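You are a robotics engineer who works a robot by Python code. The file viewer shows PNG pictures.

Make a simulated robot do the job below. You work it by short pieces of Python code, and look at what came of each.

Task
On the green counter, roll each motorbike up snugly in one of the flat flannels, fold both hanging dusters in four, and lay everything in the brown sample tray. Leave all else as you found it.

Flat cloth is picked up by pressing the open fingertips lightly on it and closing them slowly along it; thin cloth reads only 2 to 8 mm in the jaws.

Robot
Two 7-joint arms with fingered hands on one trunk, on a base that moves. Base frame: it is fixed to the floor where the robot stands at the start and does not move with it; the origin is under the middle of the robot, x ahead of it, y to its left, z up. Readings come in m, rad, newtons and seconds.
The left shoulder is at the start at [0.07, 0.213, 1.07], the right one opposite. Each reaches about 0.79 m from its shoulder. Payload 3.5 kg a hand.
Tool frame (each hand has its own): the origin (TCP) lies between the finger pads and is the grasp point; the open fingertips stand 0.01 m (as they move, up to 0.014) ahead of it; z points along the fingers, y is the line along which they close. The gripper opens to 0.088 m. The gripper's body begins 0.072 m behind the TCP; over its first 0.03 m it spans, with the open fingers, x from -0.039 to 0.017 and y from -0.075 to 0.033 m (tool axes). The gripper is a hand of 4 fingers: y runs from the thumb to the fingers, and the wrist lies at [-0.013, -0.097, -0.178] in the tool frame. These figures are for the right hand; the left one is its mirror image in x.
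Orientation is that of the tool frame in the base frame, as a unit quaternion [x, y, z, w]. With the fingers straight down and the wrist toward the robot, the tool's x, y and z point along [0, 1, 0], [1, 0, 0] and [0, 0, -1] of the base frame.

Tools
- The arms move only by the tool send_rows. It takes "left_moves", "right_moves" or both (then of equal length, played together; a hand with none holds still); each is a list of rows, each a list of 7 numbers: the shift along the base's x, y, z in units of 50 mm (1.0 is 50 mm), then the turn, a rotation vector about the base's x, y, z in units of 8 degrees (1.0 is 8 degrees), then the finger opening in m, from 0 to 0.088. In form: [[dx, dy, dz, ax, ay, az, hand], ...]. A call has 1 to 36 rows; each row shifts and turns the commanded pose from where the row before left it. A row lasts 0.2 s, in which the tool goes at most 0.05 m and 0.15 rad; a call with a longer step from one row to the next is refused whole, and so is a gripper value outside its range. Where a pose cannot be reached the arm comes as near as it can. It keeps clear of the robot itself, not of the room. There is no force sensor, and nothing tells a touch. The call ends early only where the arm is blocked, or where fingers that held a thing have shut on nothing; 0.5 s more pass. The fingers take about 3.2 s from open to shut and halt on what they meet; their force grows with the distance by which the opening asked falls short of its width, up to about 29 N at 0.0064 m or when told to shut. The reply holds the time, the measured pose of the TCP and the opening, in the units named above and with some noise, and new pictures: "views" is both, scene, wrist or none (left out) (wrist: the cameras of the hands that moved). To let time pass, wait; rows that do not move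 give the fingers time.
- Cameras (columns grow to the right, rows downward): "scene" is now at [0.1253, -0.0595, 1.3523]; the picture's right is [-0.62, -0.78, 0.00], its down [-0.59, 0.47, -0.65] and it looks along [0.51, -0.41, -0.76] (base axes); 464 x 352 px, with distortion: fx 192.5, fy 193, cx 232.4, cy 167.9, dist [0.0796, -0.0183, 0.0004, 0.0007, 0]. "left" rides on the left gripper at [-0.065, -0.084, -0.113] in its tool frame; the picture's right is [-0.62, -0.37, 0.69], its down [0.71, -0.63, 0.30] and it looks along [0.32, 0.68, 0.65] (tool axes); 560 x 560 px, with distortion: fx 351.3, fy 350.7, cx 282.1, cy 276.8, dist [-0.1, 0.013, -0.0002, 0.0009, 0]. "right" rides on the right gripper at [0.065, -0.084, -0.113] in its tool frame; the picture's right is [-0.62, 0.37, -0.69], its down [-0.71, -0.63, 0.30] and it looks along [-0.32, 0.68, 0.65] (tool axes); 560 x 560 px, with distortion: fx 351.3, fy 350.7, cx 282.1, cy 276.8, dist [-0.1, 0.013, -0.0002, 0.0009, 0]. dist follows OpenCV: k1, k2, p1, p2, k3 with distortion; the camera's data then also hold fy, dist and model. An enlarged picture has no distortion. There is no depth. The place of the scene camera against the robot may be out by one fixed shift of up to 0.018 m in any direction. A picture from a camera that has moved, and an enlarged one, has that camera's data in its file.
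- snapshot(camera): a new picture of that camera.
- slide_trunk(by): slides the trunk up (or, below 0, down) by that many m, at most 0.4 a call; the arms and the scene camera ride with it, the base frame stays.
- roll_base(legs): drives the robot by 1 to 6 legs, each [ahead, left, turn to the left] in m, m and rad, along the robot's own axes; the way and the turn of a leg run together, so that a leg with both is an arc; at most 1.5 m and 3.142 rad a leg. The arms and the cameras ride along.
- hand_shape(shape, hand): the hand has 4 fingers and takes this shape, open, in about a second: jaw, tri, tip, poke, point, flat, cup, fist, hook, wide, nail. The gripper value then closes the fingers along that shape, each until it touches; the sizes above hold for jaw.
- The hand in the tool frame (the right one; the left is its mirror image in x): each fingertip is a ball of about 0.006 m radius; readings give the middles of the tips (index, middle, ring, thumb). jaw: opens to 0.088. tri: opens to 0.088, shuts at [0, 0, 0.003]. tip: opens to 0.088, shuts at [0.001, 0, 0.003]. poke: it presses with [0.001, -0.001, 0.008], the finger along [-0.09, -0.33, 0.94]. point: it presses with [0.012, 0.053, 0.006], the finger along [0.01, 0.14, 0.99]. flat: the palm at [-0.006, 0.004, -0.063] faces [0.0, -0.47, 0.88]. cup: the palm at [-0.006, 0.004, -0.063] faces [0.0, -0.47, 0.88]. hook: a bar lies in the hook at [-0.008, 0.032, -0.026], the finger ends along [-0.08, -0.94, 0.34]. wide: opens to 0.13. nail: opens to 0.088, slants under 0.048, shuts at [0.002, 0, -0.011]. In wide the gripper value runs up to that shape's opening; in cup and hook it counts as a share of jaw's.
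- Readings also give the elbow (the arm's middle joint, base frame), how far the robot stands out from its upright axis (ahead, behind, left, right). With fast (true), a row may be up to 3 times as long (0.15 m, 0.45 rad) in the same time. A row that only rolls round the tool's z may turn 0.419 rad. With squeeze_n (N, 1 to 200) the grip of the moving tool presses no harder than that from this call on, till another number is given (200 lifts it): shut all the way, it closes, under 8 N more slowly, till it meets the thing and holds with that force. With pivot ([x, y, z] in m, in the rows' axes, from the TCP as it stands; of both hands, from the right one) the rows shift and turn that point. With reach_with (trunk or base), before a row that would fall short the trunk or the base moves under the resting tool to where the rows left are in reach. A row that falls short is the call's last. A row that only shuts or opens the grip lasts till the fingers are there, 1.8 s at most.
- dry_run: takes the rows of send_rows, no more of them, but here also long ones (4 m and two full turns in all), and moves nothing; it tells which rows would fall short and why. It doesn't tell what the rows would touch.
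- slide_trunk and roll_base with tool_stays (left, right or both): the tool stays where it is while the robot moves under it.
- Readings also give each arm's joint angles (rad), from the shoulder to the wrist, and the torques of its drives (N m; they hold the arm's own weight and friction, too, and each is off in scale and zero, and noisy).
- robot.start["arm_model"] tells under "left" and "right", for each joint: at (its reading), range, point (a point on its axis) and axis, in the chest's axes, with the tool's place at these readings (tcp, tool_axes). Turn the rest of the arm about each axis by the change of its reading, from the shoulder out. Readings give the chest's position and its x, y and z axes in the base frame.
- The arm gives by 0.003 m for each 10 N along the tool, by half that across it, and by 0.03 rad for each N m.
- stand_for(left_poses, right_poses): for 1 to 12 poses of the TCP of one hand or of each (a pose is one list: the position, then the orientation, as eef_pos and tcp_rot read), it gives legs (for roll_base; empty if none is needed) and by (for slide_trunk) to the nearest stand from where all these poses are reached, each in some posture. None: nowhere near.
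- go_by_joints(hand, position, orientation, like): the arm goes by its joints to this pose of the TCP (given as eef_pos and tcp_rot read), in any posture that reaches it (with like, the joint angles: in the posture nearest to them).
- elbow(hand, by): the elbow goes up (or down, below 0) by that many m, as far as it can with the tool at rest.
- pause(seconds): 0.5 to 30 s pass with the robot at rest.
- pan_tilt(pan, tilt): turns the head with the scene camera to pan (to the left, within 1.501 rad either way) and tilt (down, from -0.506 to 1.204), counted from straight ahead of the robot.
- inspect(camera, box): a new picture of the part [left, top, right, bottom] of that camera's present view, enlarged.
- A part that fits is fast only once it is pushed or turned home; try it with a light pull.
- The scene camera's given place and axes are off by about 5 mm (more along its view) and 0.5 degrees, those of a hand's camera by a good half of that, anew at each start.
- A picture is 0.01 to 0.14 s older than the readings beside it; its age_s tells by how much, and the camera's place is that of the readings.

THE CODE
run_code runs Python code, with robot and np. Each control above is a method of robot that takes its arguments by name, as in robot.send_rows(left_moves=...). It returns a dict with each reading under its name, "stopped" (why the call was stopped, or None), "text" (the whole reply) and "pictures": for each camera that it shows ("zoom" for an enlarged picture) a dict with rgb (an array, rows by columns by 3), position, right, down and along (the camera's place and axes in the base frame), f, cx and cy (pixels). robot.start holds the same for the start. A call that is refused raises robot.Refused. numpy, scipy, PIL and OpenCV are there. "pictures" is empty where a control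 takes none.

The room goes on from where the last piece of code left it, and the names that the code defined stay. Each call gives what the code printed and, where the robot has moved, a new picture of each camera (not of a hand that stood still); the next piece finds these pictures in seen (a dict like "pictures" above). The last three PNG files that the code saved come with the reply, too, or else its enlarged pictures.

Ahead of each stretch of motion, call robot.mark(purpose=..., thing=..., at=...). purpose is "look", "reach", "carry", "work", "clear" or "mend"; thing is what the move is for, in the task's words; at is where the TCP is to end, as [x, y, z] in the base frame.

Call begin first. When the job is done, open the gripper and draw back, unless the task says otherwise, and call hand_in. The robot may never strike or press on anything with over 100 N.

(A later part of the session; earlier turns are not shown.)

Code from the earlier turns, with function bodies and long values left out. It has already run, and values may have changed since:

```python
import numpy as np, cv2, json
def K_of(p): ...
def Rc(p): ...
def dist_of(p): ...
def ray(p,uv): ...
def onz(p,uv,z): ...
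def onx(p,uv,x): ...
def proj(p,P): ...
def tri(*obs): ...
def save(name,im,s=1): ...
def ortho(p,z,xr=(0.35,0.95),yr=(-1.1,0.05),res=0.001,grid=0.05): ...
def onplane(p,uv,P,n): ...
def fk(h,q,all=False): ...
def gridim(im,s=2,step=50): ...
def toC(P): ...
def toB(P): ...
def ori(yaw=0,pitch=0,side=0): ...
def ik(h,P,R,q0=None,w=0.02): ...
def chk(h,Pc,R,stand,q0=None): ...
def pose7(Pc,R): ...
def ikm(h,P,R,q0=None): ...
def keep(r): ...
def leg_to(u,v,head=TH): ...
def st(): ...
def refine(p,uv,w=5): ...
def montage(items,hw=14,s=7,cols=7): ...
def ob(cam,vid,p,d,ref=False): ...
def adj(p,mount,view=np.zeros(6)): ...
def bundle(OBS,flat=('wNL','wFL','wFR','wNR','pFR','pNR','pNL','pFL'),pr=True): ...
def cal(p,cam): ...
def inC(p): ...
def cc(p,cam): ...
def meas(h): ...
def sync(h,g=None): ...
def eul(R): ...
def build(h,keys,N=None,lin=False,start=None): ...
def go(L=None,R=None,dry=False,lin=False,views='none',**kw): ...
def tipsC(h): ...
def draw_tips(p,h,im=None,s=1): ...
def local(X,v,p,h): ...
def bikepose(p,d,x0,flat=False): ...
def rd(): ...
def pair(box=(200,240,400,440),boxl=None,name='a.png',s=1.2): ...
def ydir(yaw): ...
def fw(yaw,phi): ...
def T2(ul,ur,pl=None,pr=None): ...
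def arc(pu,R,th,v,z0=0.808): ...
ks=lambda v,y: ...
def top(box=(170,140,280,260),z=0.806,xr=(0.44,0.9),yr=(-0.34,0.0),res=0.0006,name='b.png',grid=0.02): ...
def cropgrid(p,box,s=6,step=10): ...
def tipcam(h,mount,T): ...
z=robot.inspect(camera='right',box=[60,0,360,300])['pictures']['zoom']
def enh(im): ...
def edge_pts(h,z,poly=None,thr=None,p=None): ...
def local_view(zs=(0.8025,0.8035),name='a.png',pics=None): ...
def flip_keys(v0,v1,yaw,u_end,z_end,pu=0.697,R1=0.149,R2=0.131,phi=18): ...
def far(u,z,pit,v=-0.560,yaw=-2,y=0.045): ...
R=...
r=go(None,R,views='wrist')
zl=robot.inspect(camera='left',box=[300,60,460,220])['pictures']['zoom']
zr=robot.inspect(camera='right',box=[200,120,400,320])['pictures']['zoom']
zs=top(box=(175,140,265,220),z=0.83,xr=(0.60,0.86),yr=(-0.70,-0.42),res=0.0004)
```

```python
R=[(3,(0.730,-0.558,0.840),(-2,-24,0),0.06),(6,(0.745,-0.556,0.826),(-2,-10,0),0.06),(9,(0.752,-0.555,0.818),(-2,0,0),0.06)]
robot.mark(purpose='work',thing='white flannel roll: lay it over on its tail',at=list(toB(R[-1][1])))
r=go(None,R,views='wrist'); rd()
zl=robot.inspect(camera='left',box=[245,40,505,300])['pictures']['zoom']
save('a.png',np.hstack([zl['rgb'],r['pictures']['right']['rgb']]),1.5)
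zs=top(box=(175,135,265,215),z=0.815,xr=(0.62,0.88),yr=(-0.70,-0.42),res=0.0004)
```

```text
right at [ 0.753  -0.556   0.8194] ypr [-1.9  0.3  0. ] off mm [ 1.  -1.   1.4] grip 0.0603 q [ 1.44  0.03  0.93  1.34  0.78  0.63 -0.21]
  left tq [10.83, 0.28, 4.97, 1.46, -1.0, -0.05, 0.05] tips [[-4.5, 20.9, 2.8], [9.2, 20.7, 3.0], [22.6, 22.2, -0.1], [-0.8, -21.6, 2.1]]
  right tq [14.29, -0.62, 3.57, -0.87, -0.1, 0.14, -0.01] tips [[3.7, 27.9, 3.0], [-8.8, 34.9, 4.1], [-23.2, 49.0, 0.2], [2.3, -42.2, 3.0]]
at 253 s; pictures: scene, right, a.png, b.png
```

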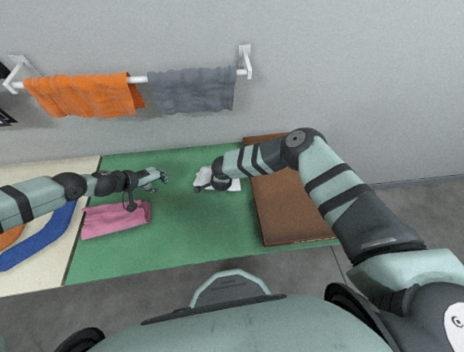

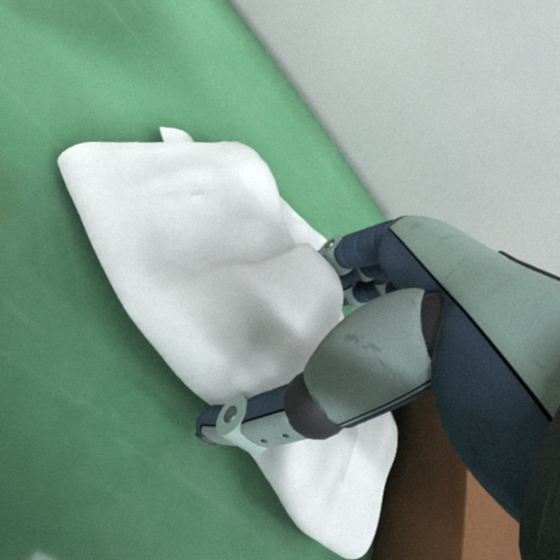

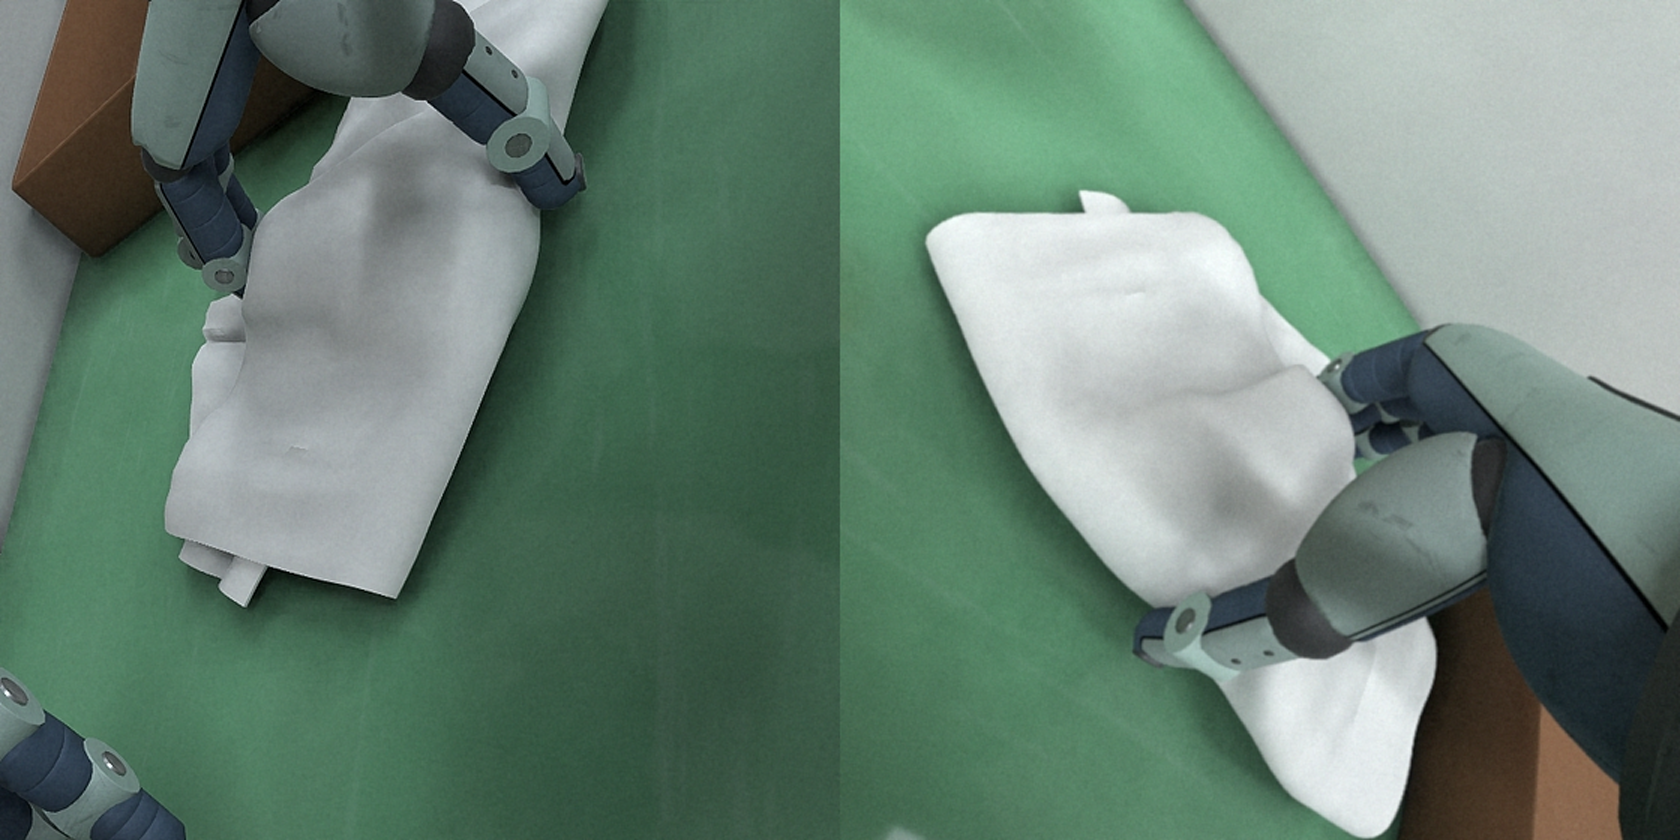

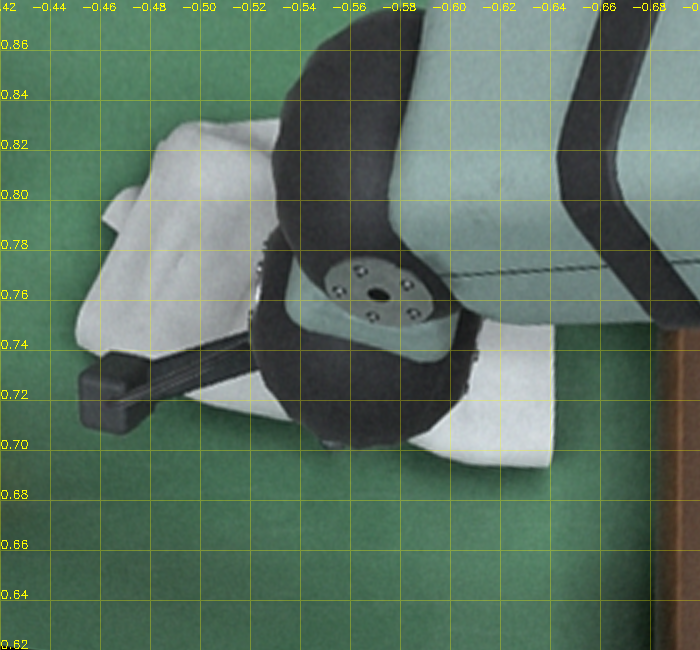

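```python
R=[(8,(0.752,-0.555,0.818),(-2,0,0),0.104),(12,(0.750,-0.553,0.862),(-2,2,0),0.108),(20,(0.66,-0.62,0.93),(-2,10,0),0.088)]
robot.mark(purpose='clear',thing='white flannel roll',at=list(toB(R[-1][1])))
r=go(None,R,views='wrist'); rd()
zl=robot.inspect(camera='left',box=[245,40,505,300])['pictures']['zoom']
save('a.png',np.hstack([zl['rgb'],r['pictures']['right']['rgb']]),1.5)
zs=top(box=(175,135,265,215),z=0.815,xr=(0.62,0.88),yr=(-0.70,-0.42),res=0.0004)
```

```text
right at [ 0.6613 -0.6213  0.9304] ypr [-2.  10.  -0.1] off mm [ 1.3 -1.3  0.4] grip 0.0882 q [1.79 0.05 0.84 2.14 1.33 0.88 0.67]
  left tq [11.57, 0.98, 5.24, 1.77, -0.91, -0.01, 0.08] tips [[-4.5, 20.9, 2.8], [9.2, 20.7, 3.0], [22.6, 22.2, -0.1], [-0.8, -21.6, 2.1]]
  right tq [13.05, 0.96, 3.46, 0.05, 0.44, 0.34, 0.0] tips [[5.2, 49.0, 2.0], [-9.0, 50.6, 2.8], [-22.9, 49.9, 0.2], [0.8, -50.0, 1.2]]
at 259 s; pictures: scene, right, a.png, b.png
```

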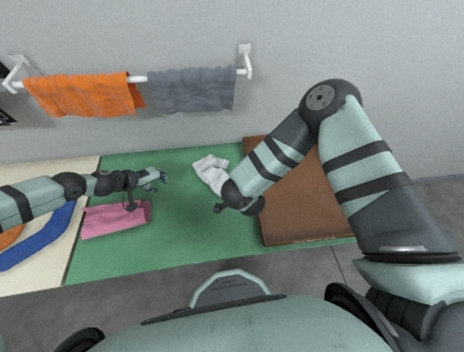

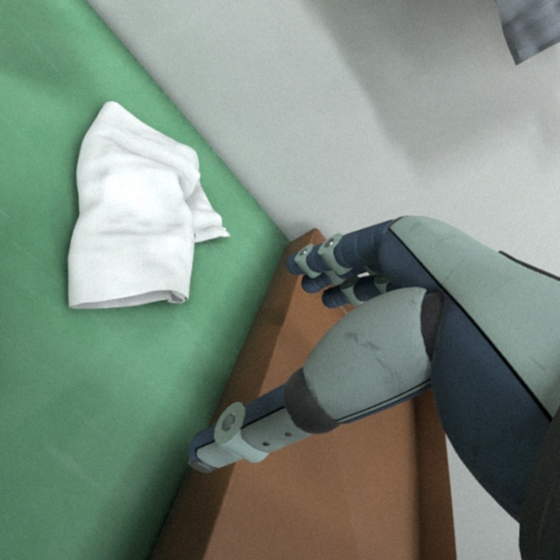

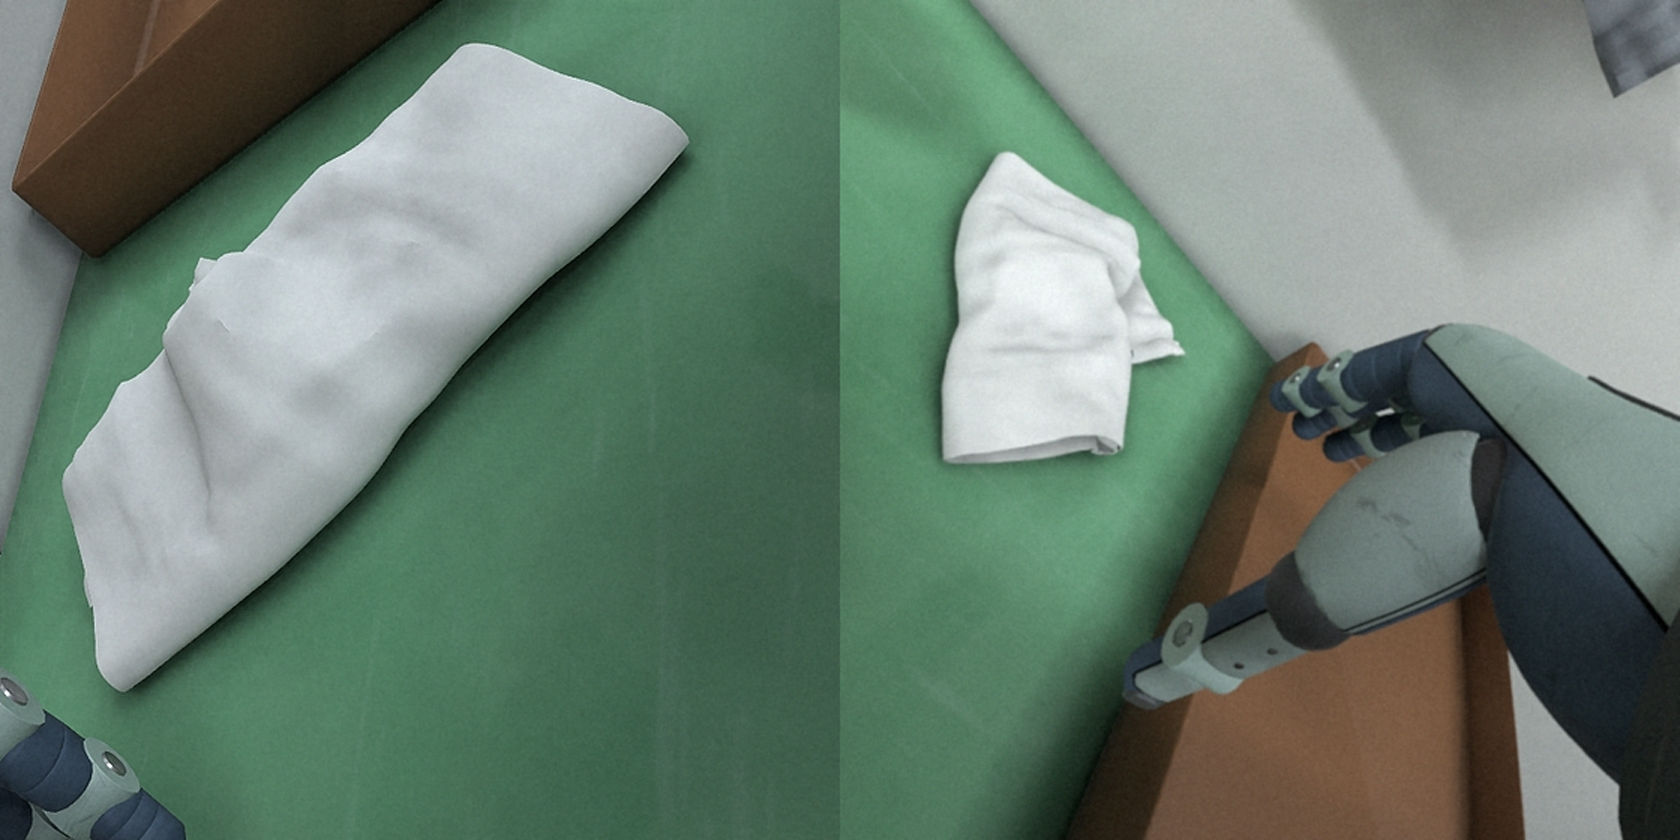

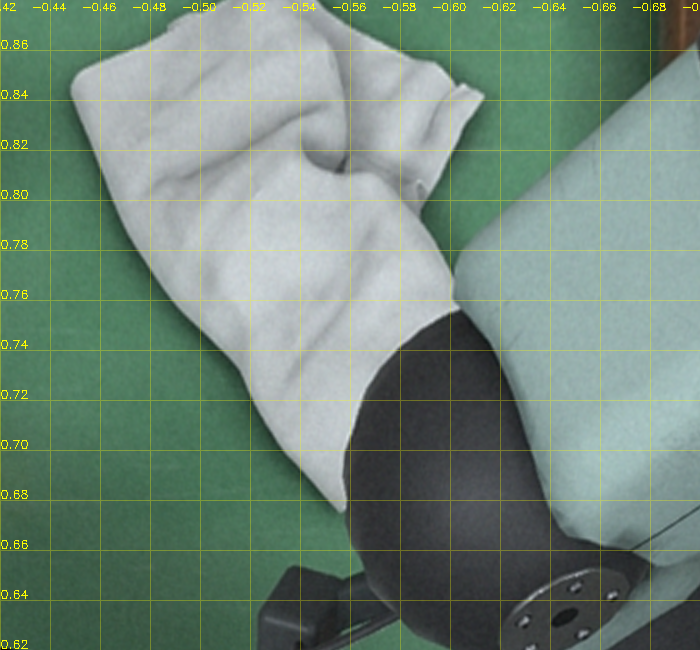

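```python
zr=robot.inspect(camera='right',box=[40,90,270,320])['pictures']['zoom'];save('a.png',zr['rgb'],1.8)
zr_2=robot.inspect(camera='right',box=[60,200,240,330])['pictures']['zoom'];save('c.png',zr_2['rgb'],2)
save('b.png',ortho(cc(zr,'right'),0.812,xr=(0.63,0.93),yr=(-0.70,-0.40),res=0.0004,grid=0.02))
```

```text
at 259 s; pictures: a.png, c.png, b.png
```

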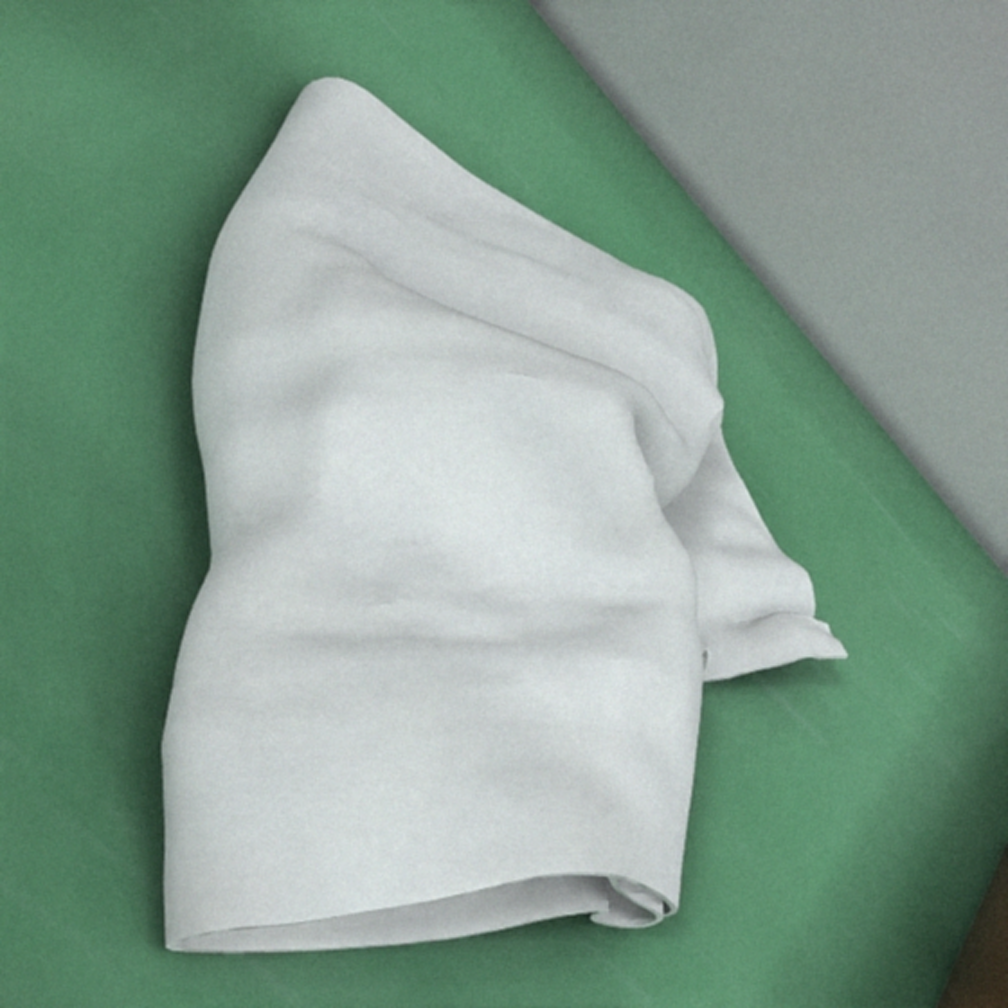

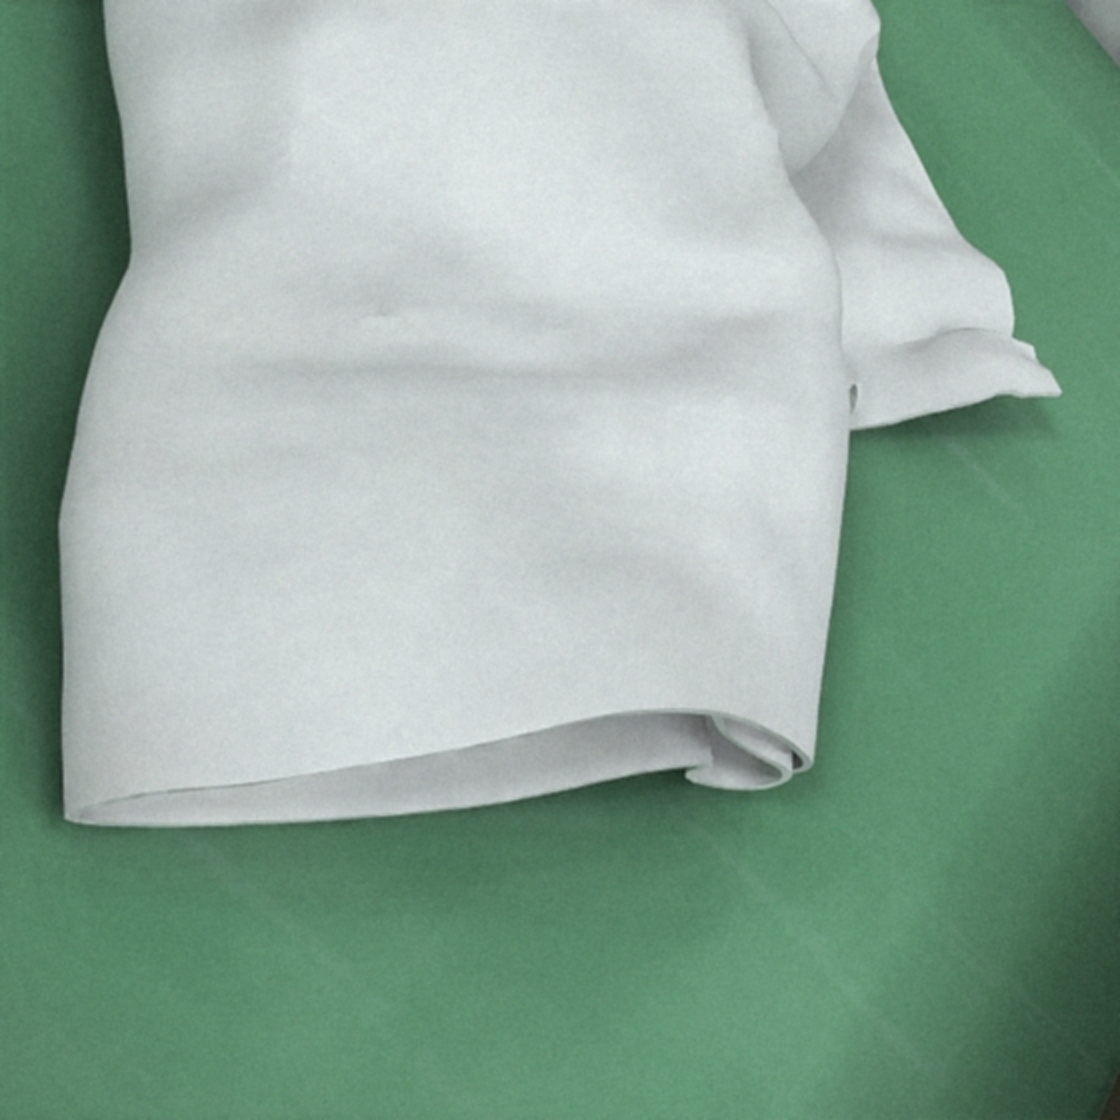

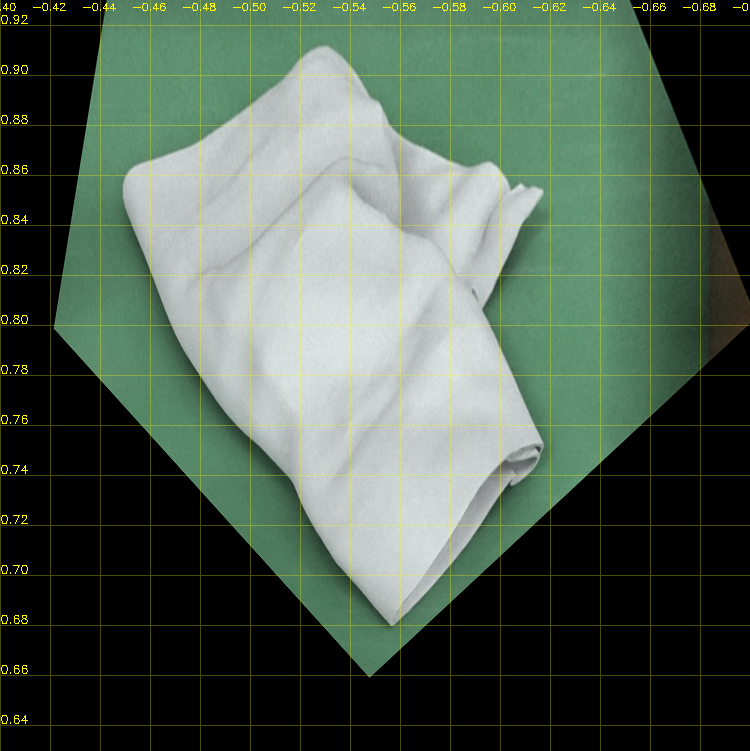

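```python
lg=leg_to(0.215,-0.185);print(lg)
robot.mark(purpose='reach',thing='pink flannel round the blue motorbike',at=list(toB([0.655,-0.26,0.93])))
r=keep(robot.roll_base(legs=[lg]));sync('left');sync('right');st()
zs=top(box=(165,140,275,240),z=0.82,xr=(0.52,0.80),yr=(-0.32,-0.04),res=0.0004)
zl=robot.snapshot(camera='left')['pictures']['left'];zr=robot.snapshot(camera='right')['pictures']['right']
save('a.png',np.hstack([zl['rgb'],zr['rgb']]),1.3)
```

```text
[-0.0055973842721024625, 0.36242205169049524, -0.010993108859688114]
left C [0.7127 0.0156 0.8842] yaw/side/pitch [-48.5  -0.1   5. ] grip 0.0306 q [ 1.48  0.98  1.08  1.74  0.29  0.03 -1.75] elb [0.47 0.26 1.23]
right C [ 0.6532 -0.2595  0.9311] yaw/side/pitch [-2.3 -0.2 10. ] grip 0.0882 q [1.79 0.05 0.85 2.14 1.33 0.88 0.67] elb [ 0.58 -0.39  1.3 ]
t 261.6 chest [ 0.2167 -0.182   1.2574] base [0.1933, -0.2026, -0.094] out [0.56, 0.26, 0.52, 0.28]
at 262 s; pictures: scene, right, left, b.png, a.png
```

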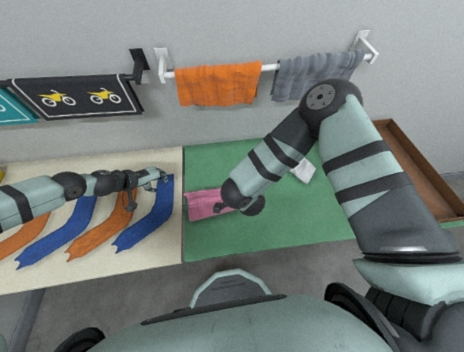

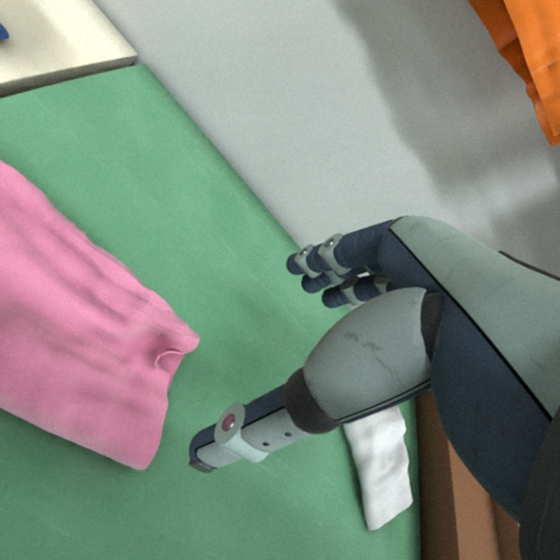

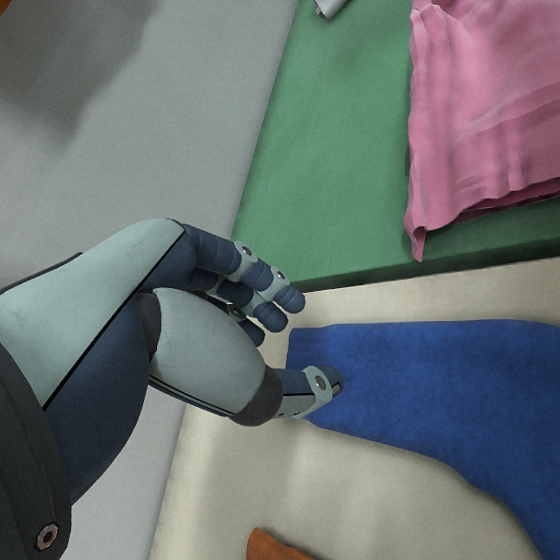

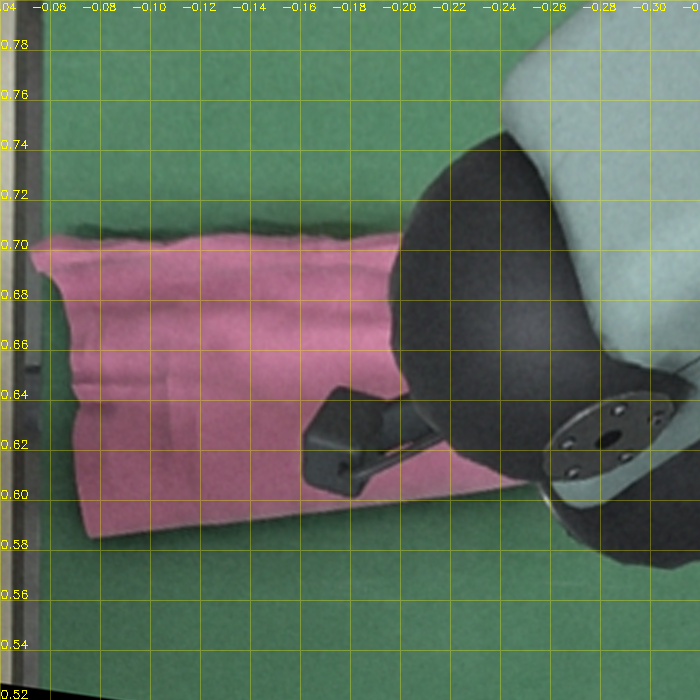

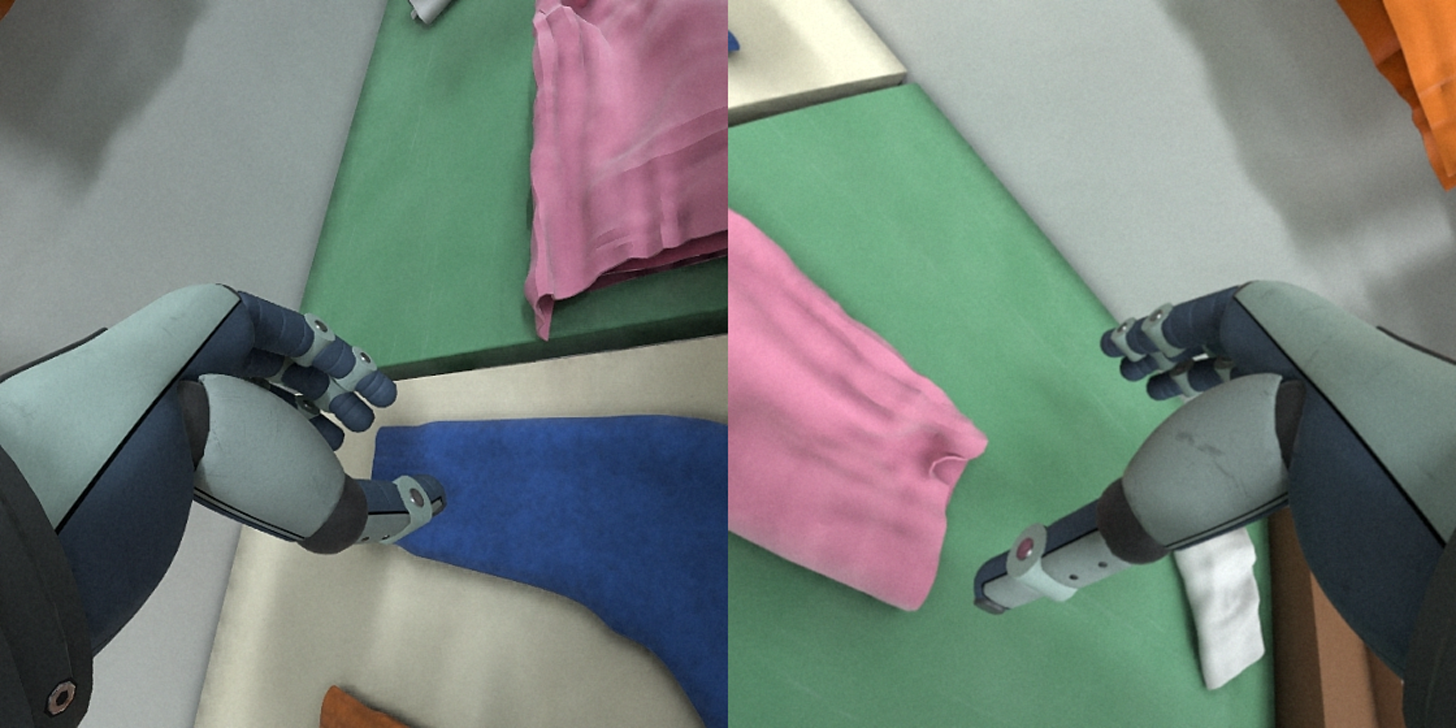

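```python
zl=robot.inspect(camera='left',box=[370,90,559,279])['pictures']['zoom']
zl_2=robot.inspect(camera='left',box=[370,0,500,130])['pictures']['zoom']
zr=robot.inspect(camera='right',box=[60,260,220,420])['pictures']['zoom']
save('a.png',np.hstack([zl['rgb'],zl_2['rgb']]),1.6);save('b.png',zr['rgb'],1.5)
```

```text
at 262 s; pictures: a.png, b.png
```

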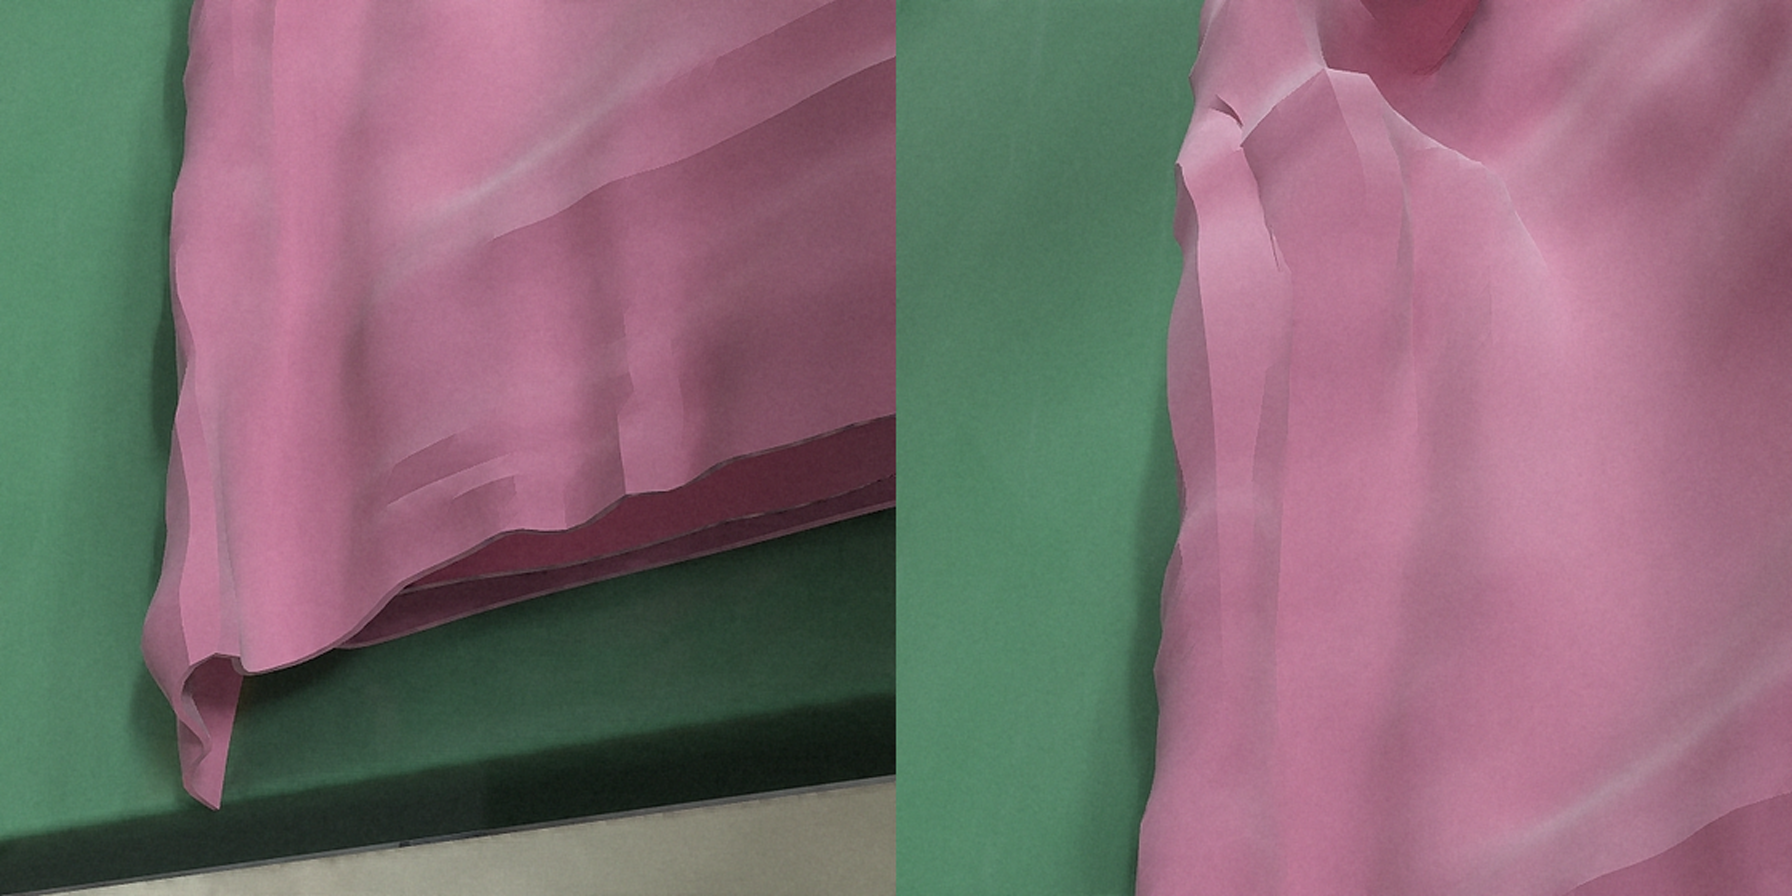

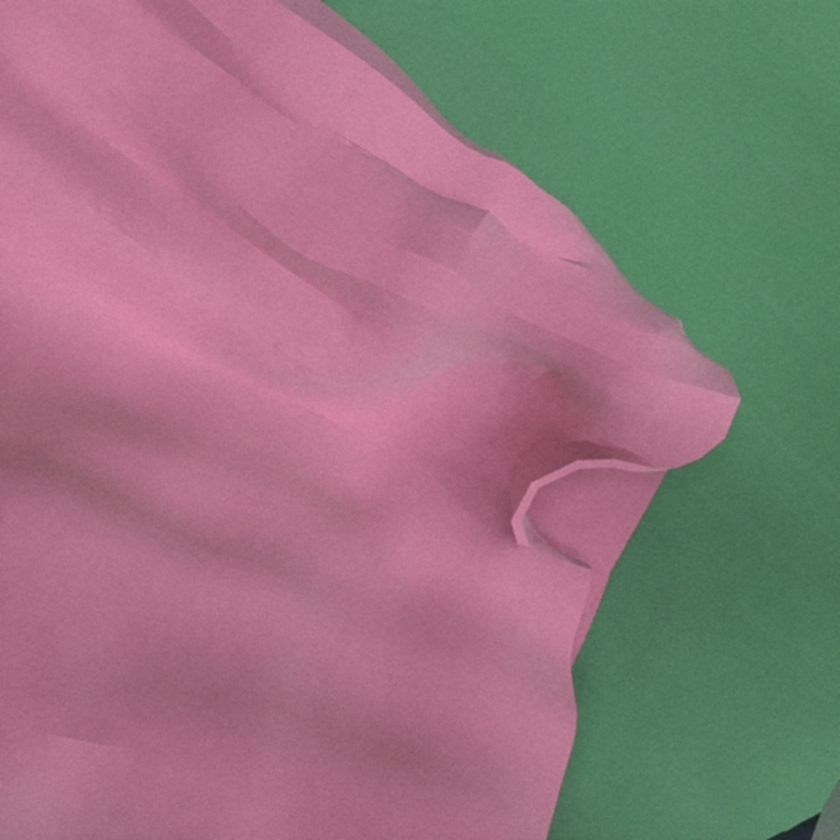

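```python
Pl=cc(zl,'left')
for nm,uv,z_ in [('inner fold',(335,648),0.806),('hem corner',(218,808),0.806),('hem valley',(245,672),0.807),('bottom edge',(890,508),0.804),('bottom edge2',(600,578),0.804),('hem far',(145,640),0.812),('hem far mid',(175,200),0.815)]:
    print(nm,np.round(onz(Pl,np.array(uv)/1.6,z_),4))
for nm,uv in [('top edge a',(890,415)),('top edge b',(630,495)),('top c',(515,530)),('flap a',(890,475)),('flap b',(420,587)),('hem top',(222,655))]:
    print(nm,np.round(onplane(Pl,np.array(uv)/1.6,[0,-0.074,0],np.array([0,1,0])),4))
sl=robot.snapshot(camera='left')['pictures']['left'];sr=robot.snapshot(camera='right')['pictures']['right']
save('a.png',np.hstack([ortho(cc(sl,'left'),0.818,xr=(0.56,0.76),yr=(-0.31,-0.03),res=0.0003,grid=0.02),ortho(cc(sr,'right'),0.818,xr=(0.56,0.76),yr=(-0.31,-0.03),res=0.0003,grid=0.02)]))
save('b.png',z['rgb'],1.8);print(z['position'],z.get('t'))
```

```text
inner fold [ 0.6841 -0.077   0.806 ]
hem corner [ 0.7003 -0.0546  0.806 ]
hem valley [ 0.6968 -0.0759  0.807 ]
bottom edge [ 0.6231 -0.0791  0.804 ]
bottom edge2 [ 0.6517 -0.0792  0.804 ]
hem far [ 0.7107 -0.0828  0.812 ]
hem far mid [ 0.71   -0.1693  0.815 ]
top edge a [ 0.6195 -0.074   0.8285]
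top edge b [ 0.6423 -0.074   0.8271]
top c [ 0.6542 -0.074   0.8265]
flap a [ 0.6212 -0.074   0.8181]
flap b [ 0.6674 -0.074   0.8199]
hem top [ 0.6959 -0.074   0.8158]
[ 0.6401 -0.4659  0.9753] None
at 262 s; pictures: a.png, b.png
```

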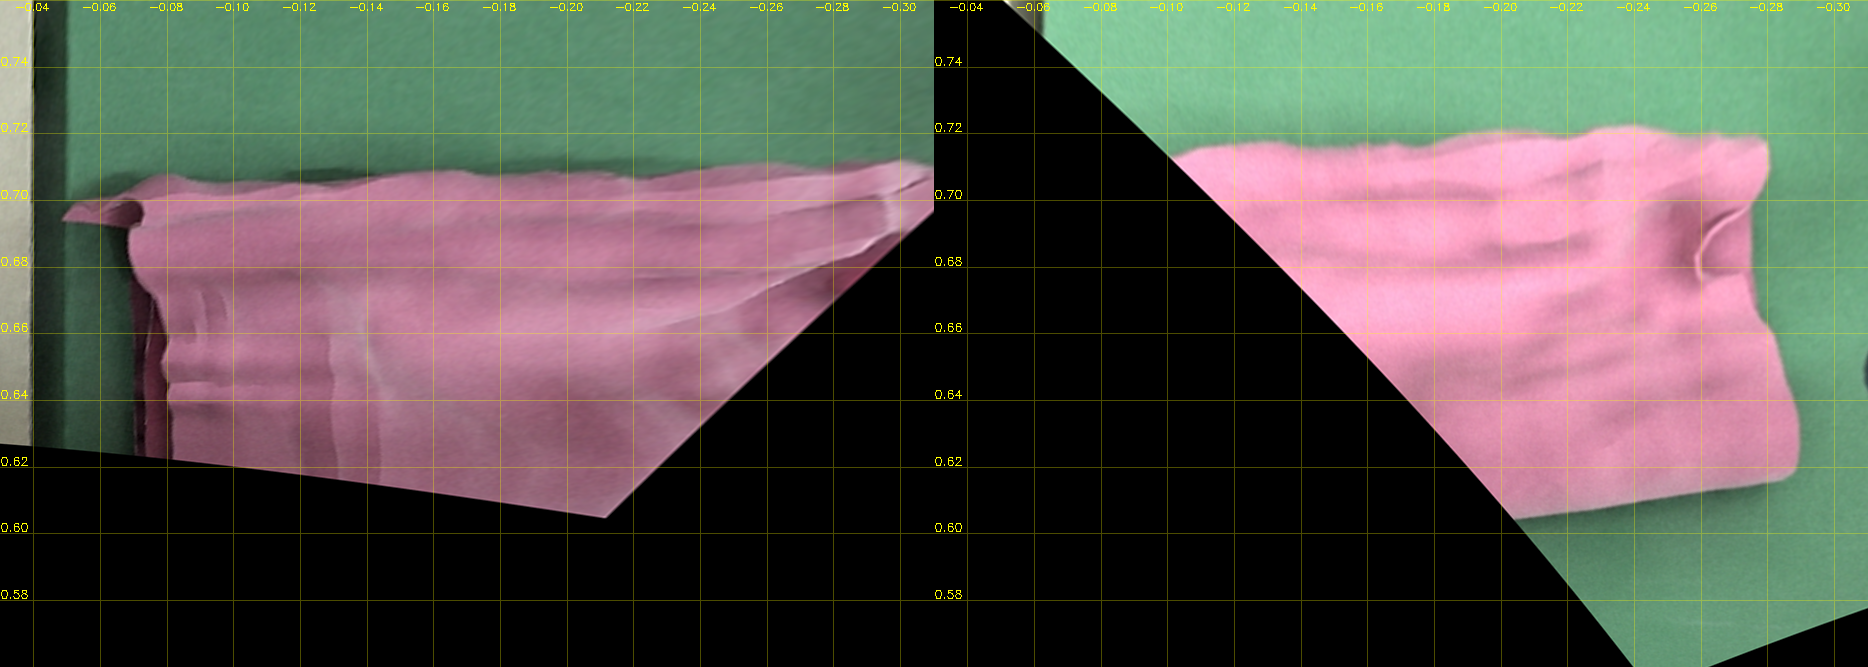

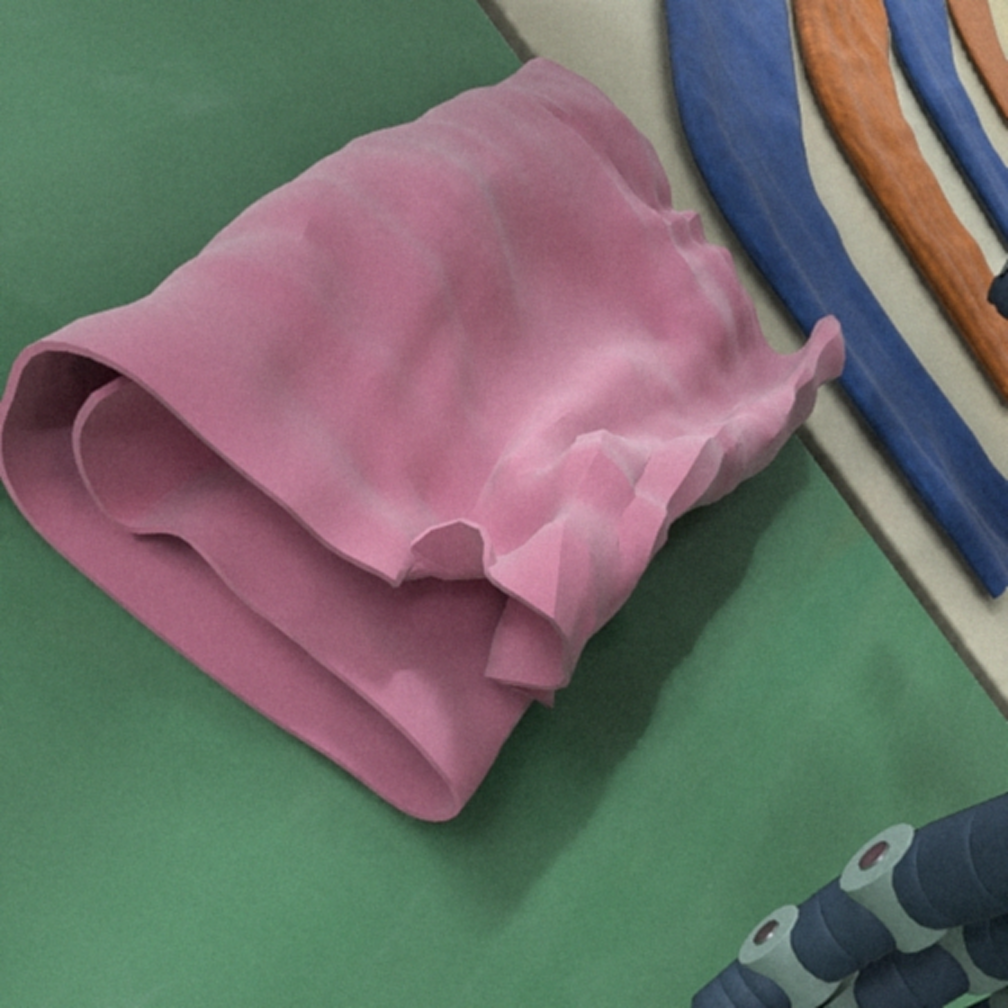

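```python
Pz=cc(z,'right');Pr=cc(zr,'right');Pl2=cc(zl_2,'left')
print('peak',tri((Pz,np.array((600,432))/1.8),(Pr,np.array((488,210))/1.5),(Pl2,np.array((1325-896,68))/1.6)))
print('peak r-l',tri((Pr,np.array((488,210))/1.5),(Pl2,np.array((1325-896,68))/1.6)))
print('arch foot',tri((Pz,np.array((400,585))/1.8),(Pr,np.array((590,568))/1.5)))
print('arch top',tri((Pz,np.array((465,522))/1.8),(Pr,np.array((530,485))/1.5)))
print('corner',tri((Pz,np.array((555,615))/1.8),(Pr,np.array((740,400))/1.5)))
print('slit',tri((Pz,np.array((645,490))/1.8),(Pr,np.array((575,262))/1.5),(Pl2,np.array((1230-896,108))/1.6)))
print('left tip',tri((Pz,np.array((830,318))/1.8),(Pl,np.array((222,655))/1.6)))
print('inner fold',onz(Pz,np.array((445,815))/1.8,0.806),'near bottom',onz(Pz,np.array((30,520))/1.8,0.806))
for nm,uv in [('loop top',(35,345)),('loop out',(2,430)),('curl out',(75,430)),('curl low',(135,530)),('curl up',(120,378)),('hem',(488,678)),('hem2',(553,705))]:
    print(nm,np.round(onplane(Pz,np.array(uv)/1.8,[0,-0.278,0],np.array([0,1,0])),4))
```

```text
peak (array([ 0.6748, -0.2227,  0.8574]), [0.0016992682526319038, 0.006149661777775405, 0.004679916359868106])
peak r-l (array([ 0.6745, -0.2213,  0.859 ]), [0.0053352797845999745, 0.005335279784600102])
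arch foot (array([ 0.6696, -0.266 ,  0.8341]), [0.0006434423168364892, 0.0006434423168364275])
arch top (array([ 0.6691, -0.2509,  0.841 ]), [0.000681702345393913, 0.0006817023453938517])
corner (array([ 0.6895, -0.2645,  0.854 ]), [0.0005541776568409363, 0.0005541776568410785])
slit (array([ 0.6844, -0.2318,  0.8574]), [0.003663851005644751, 0.0031590739905949664, 0.004230968676319386])
left tip (array([ 0.6879, -0.0609,  0.8359]), [0.0026060096582463783, 0.002606009658246292])
inner fold [ 0.7039 -0.2725  0.806 ] near bottom [ 0.6267 -0.2868  0.806 ]
loop top [ 0.6142 -0.278   0.8268]
loop out [ 0.614  -0.278   0.8063]
curl out [ 0.6232 -0.278   0.8191]
curl low [ 0.6367 -0.278   0.8112]
curl up [ 0.6257 -0.278   0.8349]
hem [ 0.6896 -0.278   0.8467]
hem2 [ 0.6991 -0.278   0.8531]
at 262 s; pictures: none, as the robot has not moved
```

```python
sl0,sr0=sl,sr
L=[(5,(0.70,-0.045,0.905),(-32,3,0),0.036),(10,(0.692,-0.094,0.89),(-18,0,0),0.04)]
R=[(10,(0.686,-0.246,0.895),(14,0,0),0.04)]
robot.mark(purpose='mend',thing='pink flannel: loose outer turn',at=list(toB(L[-1][1])))
r=go(L,R,views='wrist')
save('a.png',np.hstack([r['pictures']['left']['rgb'],r['pictures']['right']['rgb']]),1.5)
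zs=top(box=(165,140,275,240),z=0.83,xr=(0.52,0.80),yr=(-0.32,-0.04),res=0.0004)
```

```text
left at [ 0.6921 -0.0951  0.8905] ypr [-18.  -0.   0.] off mm [ 0.1 -1.1  0.5] grip 0.0393 q [ 1.48  0.61  1.18  1.92  0.7   0.72 -0.83]
right at [ 0.6853 -0.2469  0.8951] ypr [13.8  0.1  0.2] off mm [-0.7 -0.9  0.1] grip 0.0393 q [ 1.84  0.22  0.69  1.95  0.56  0.65 -0.26]
at 264 s; pictures: scene, right, left, a.png, b.png
```

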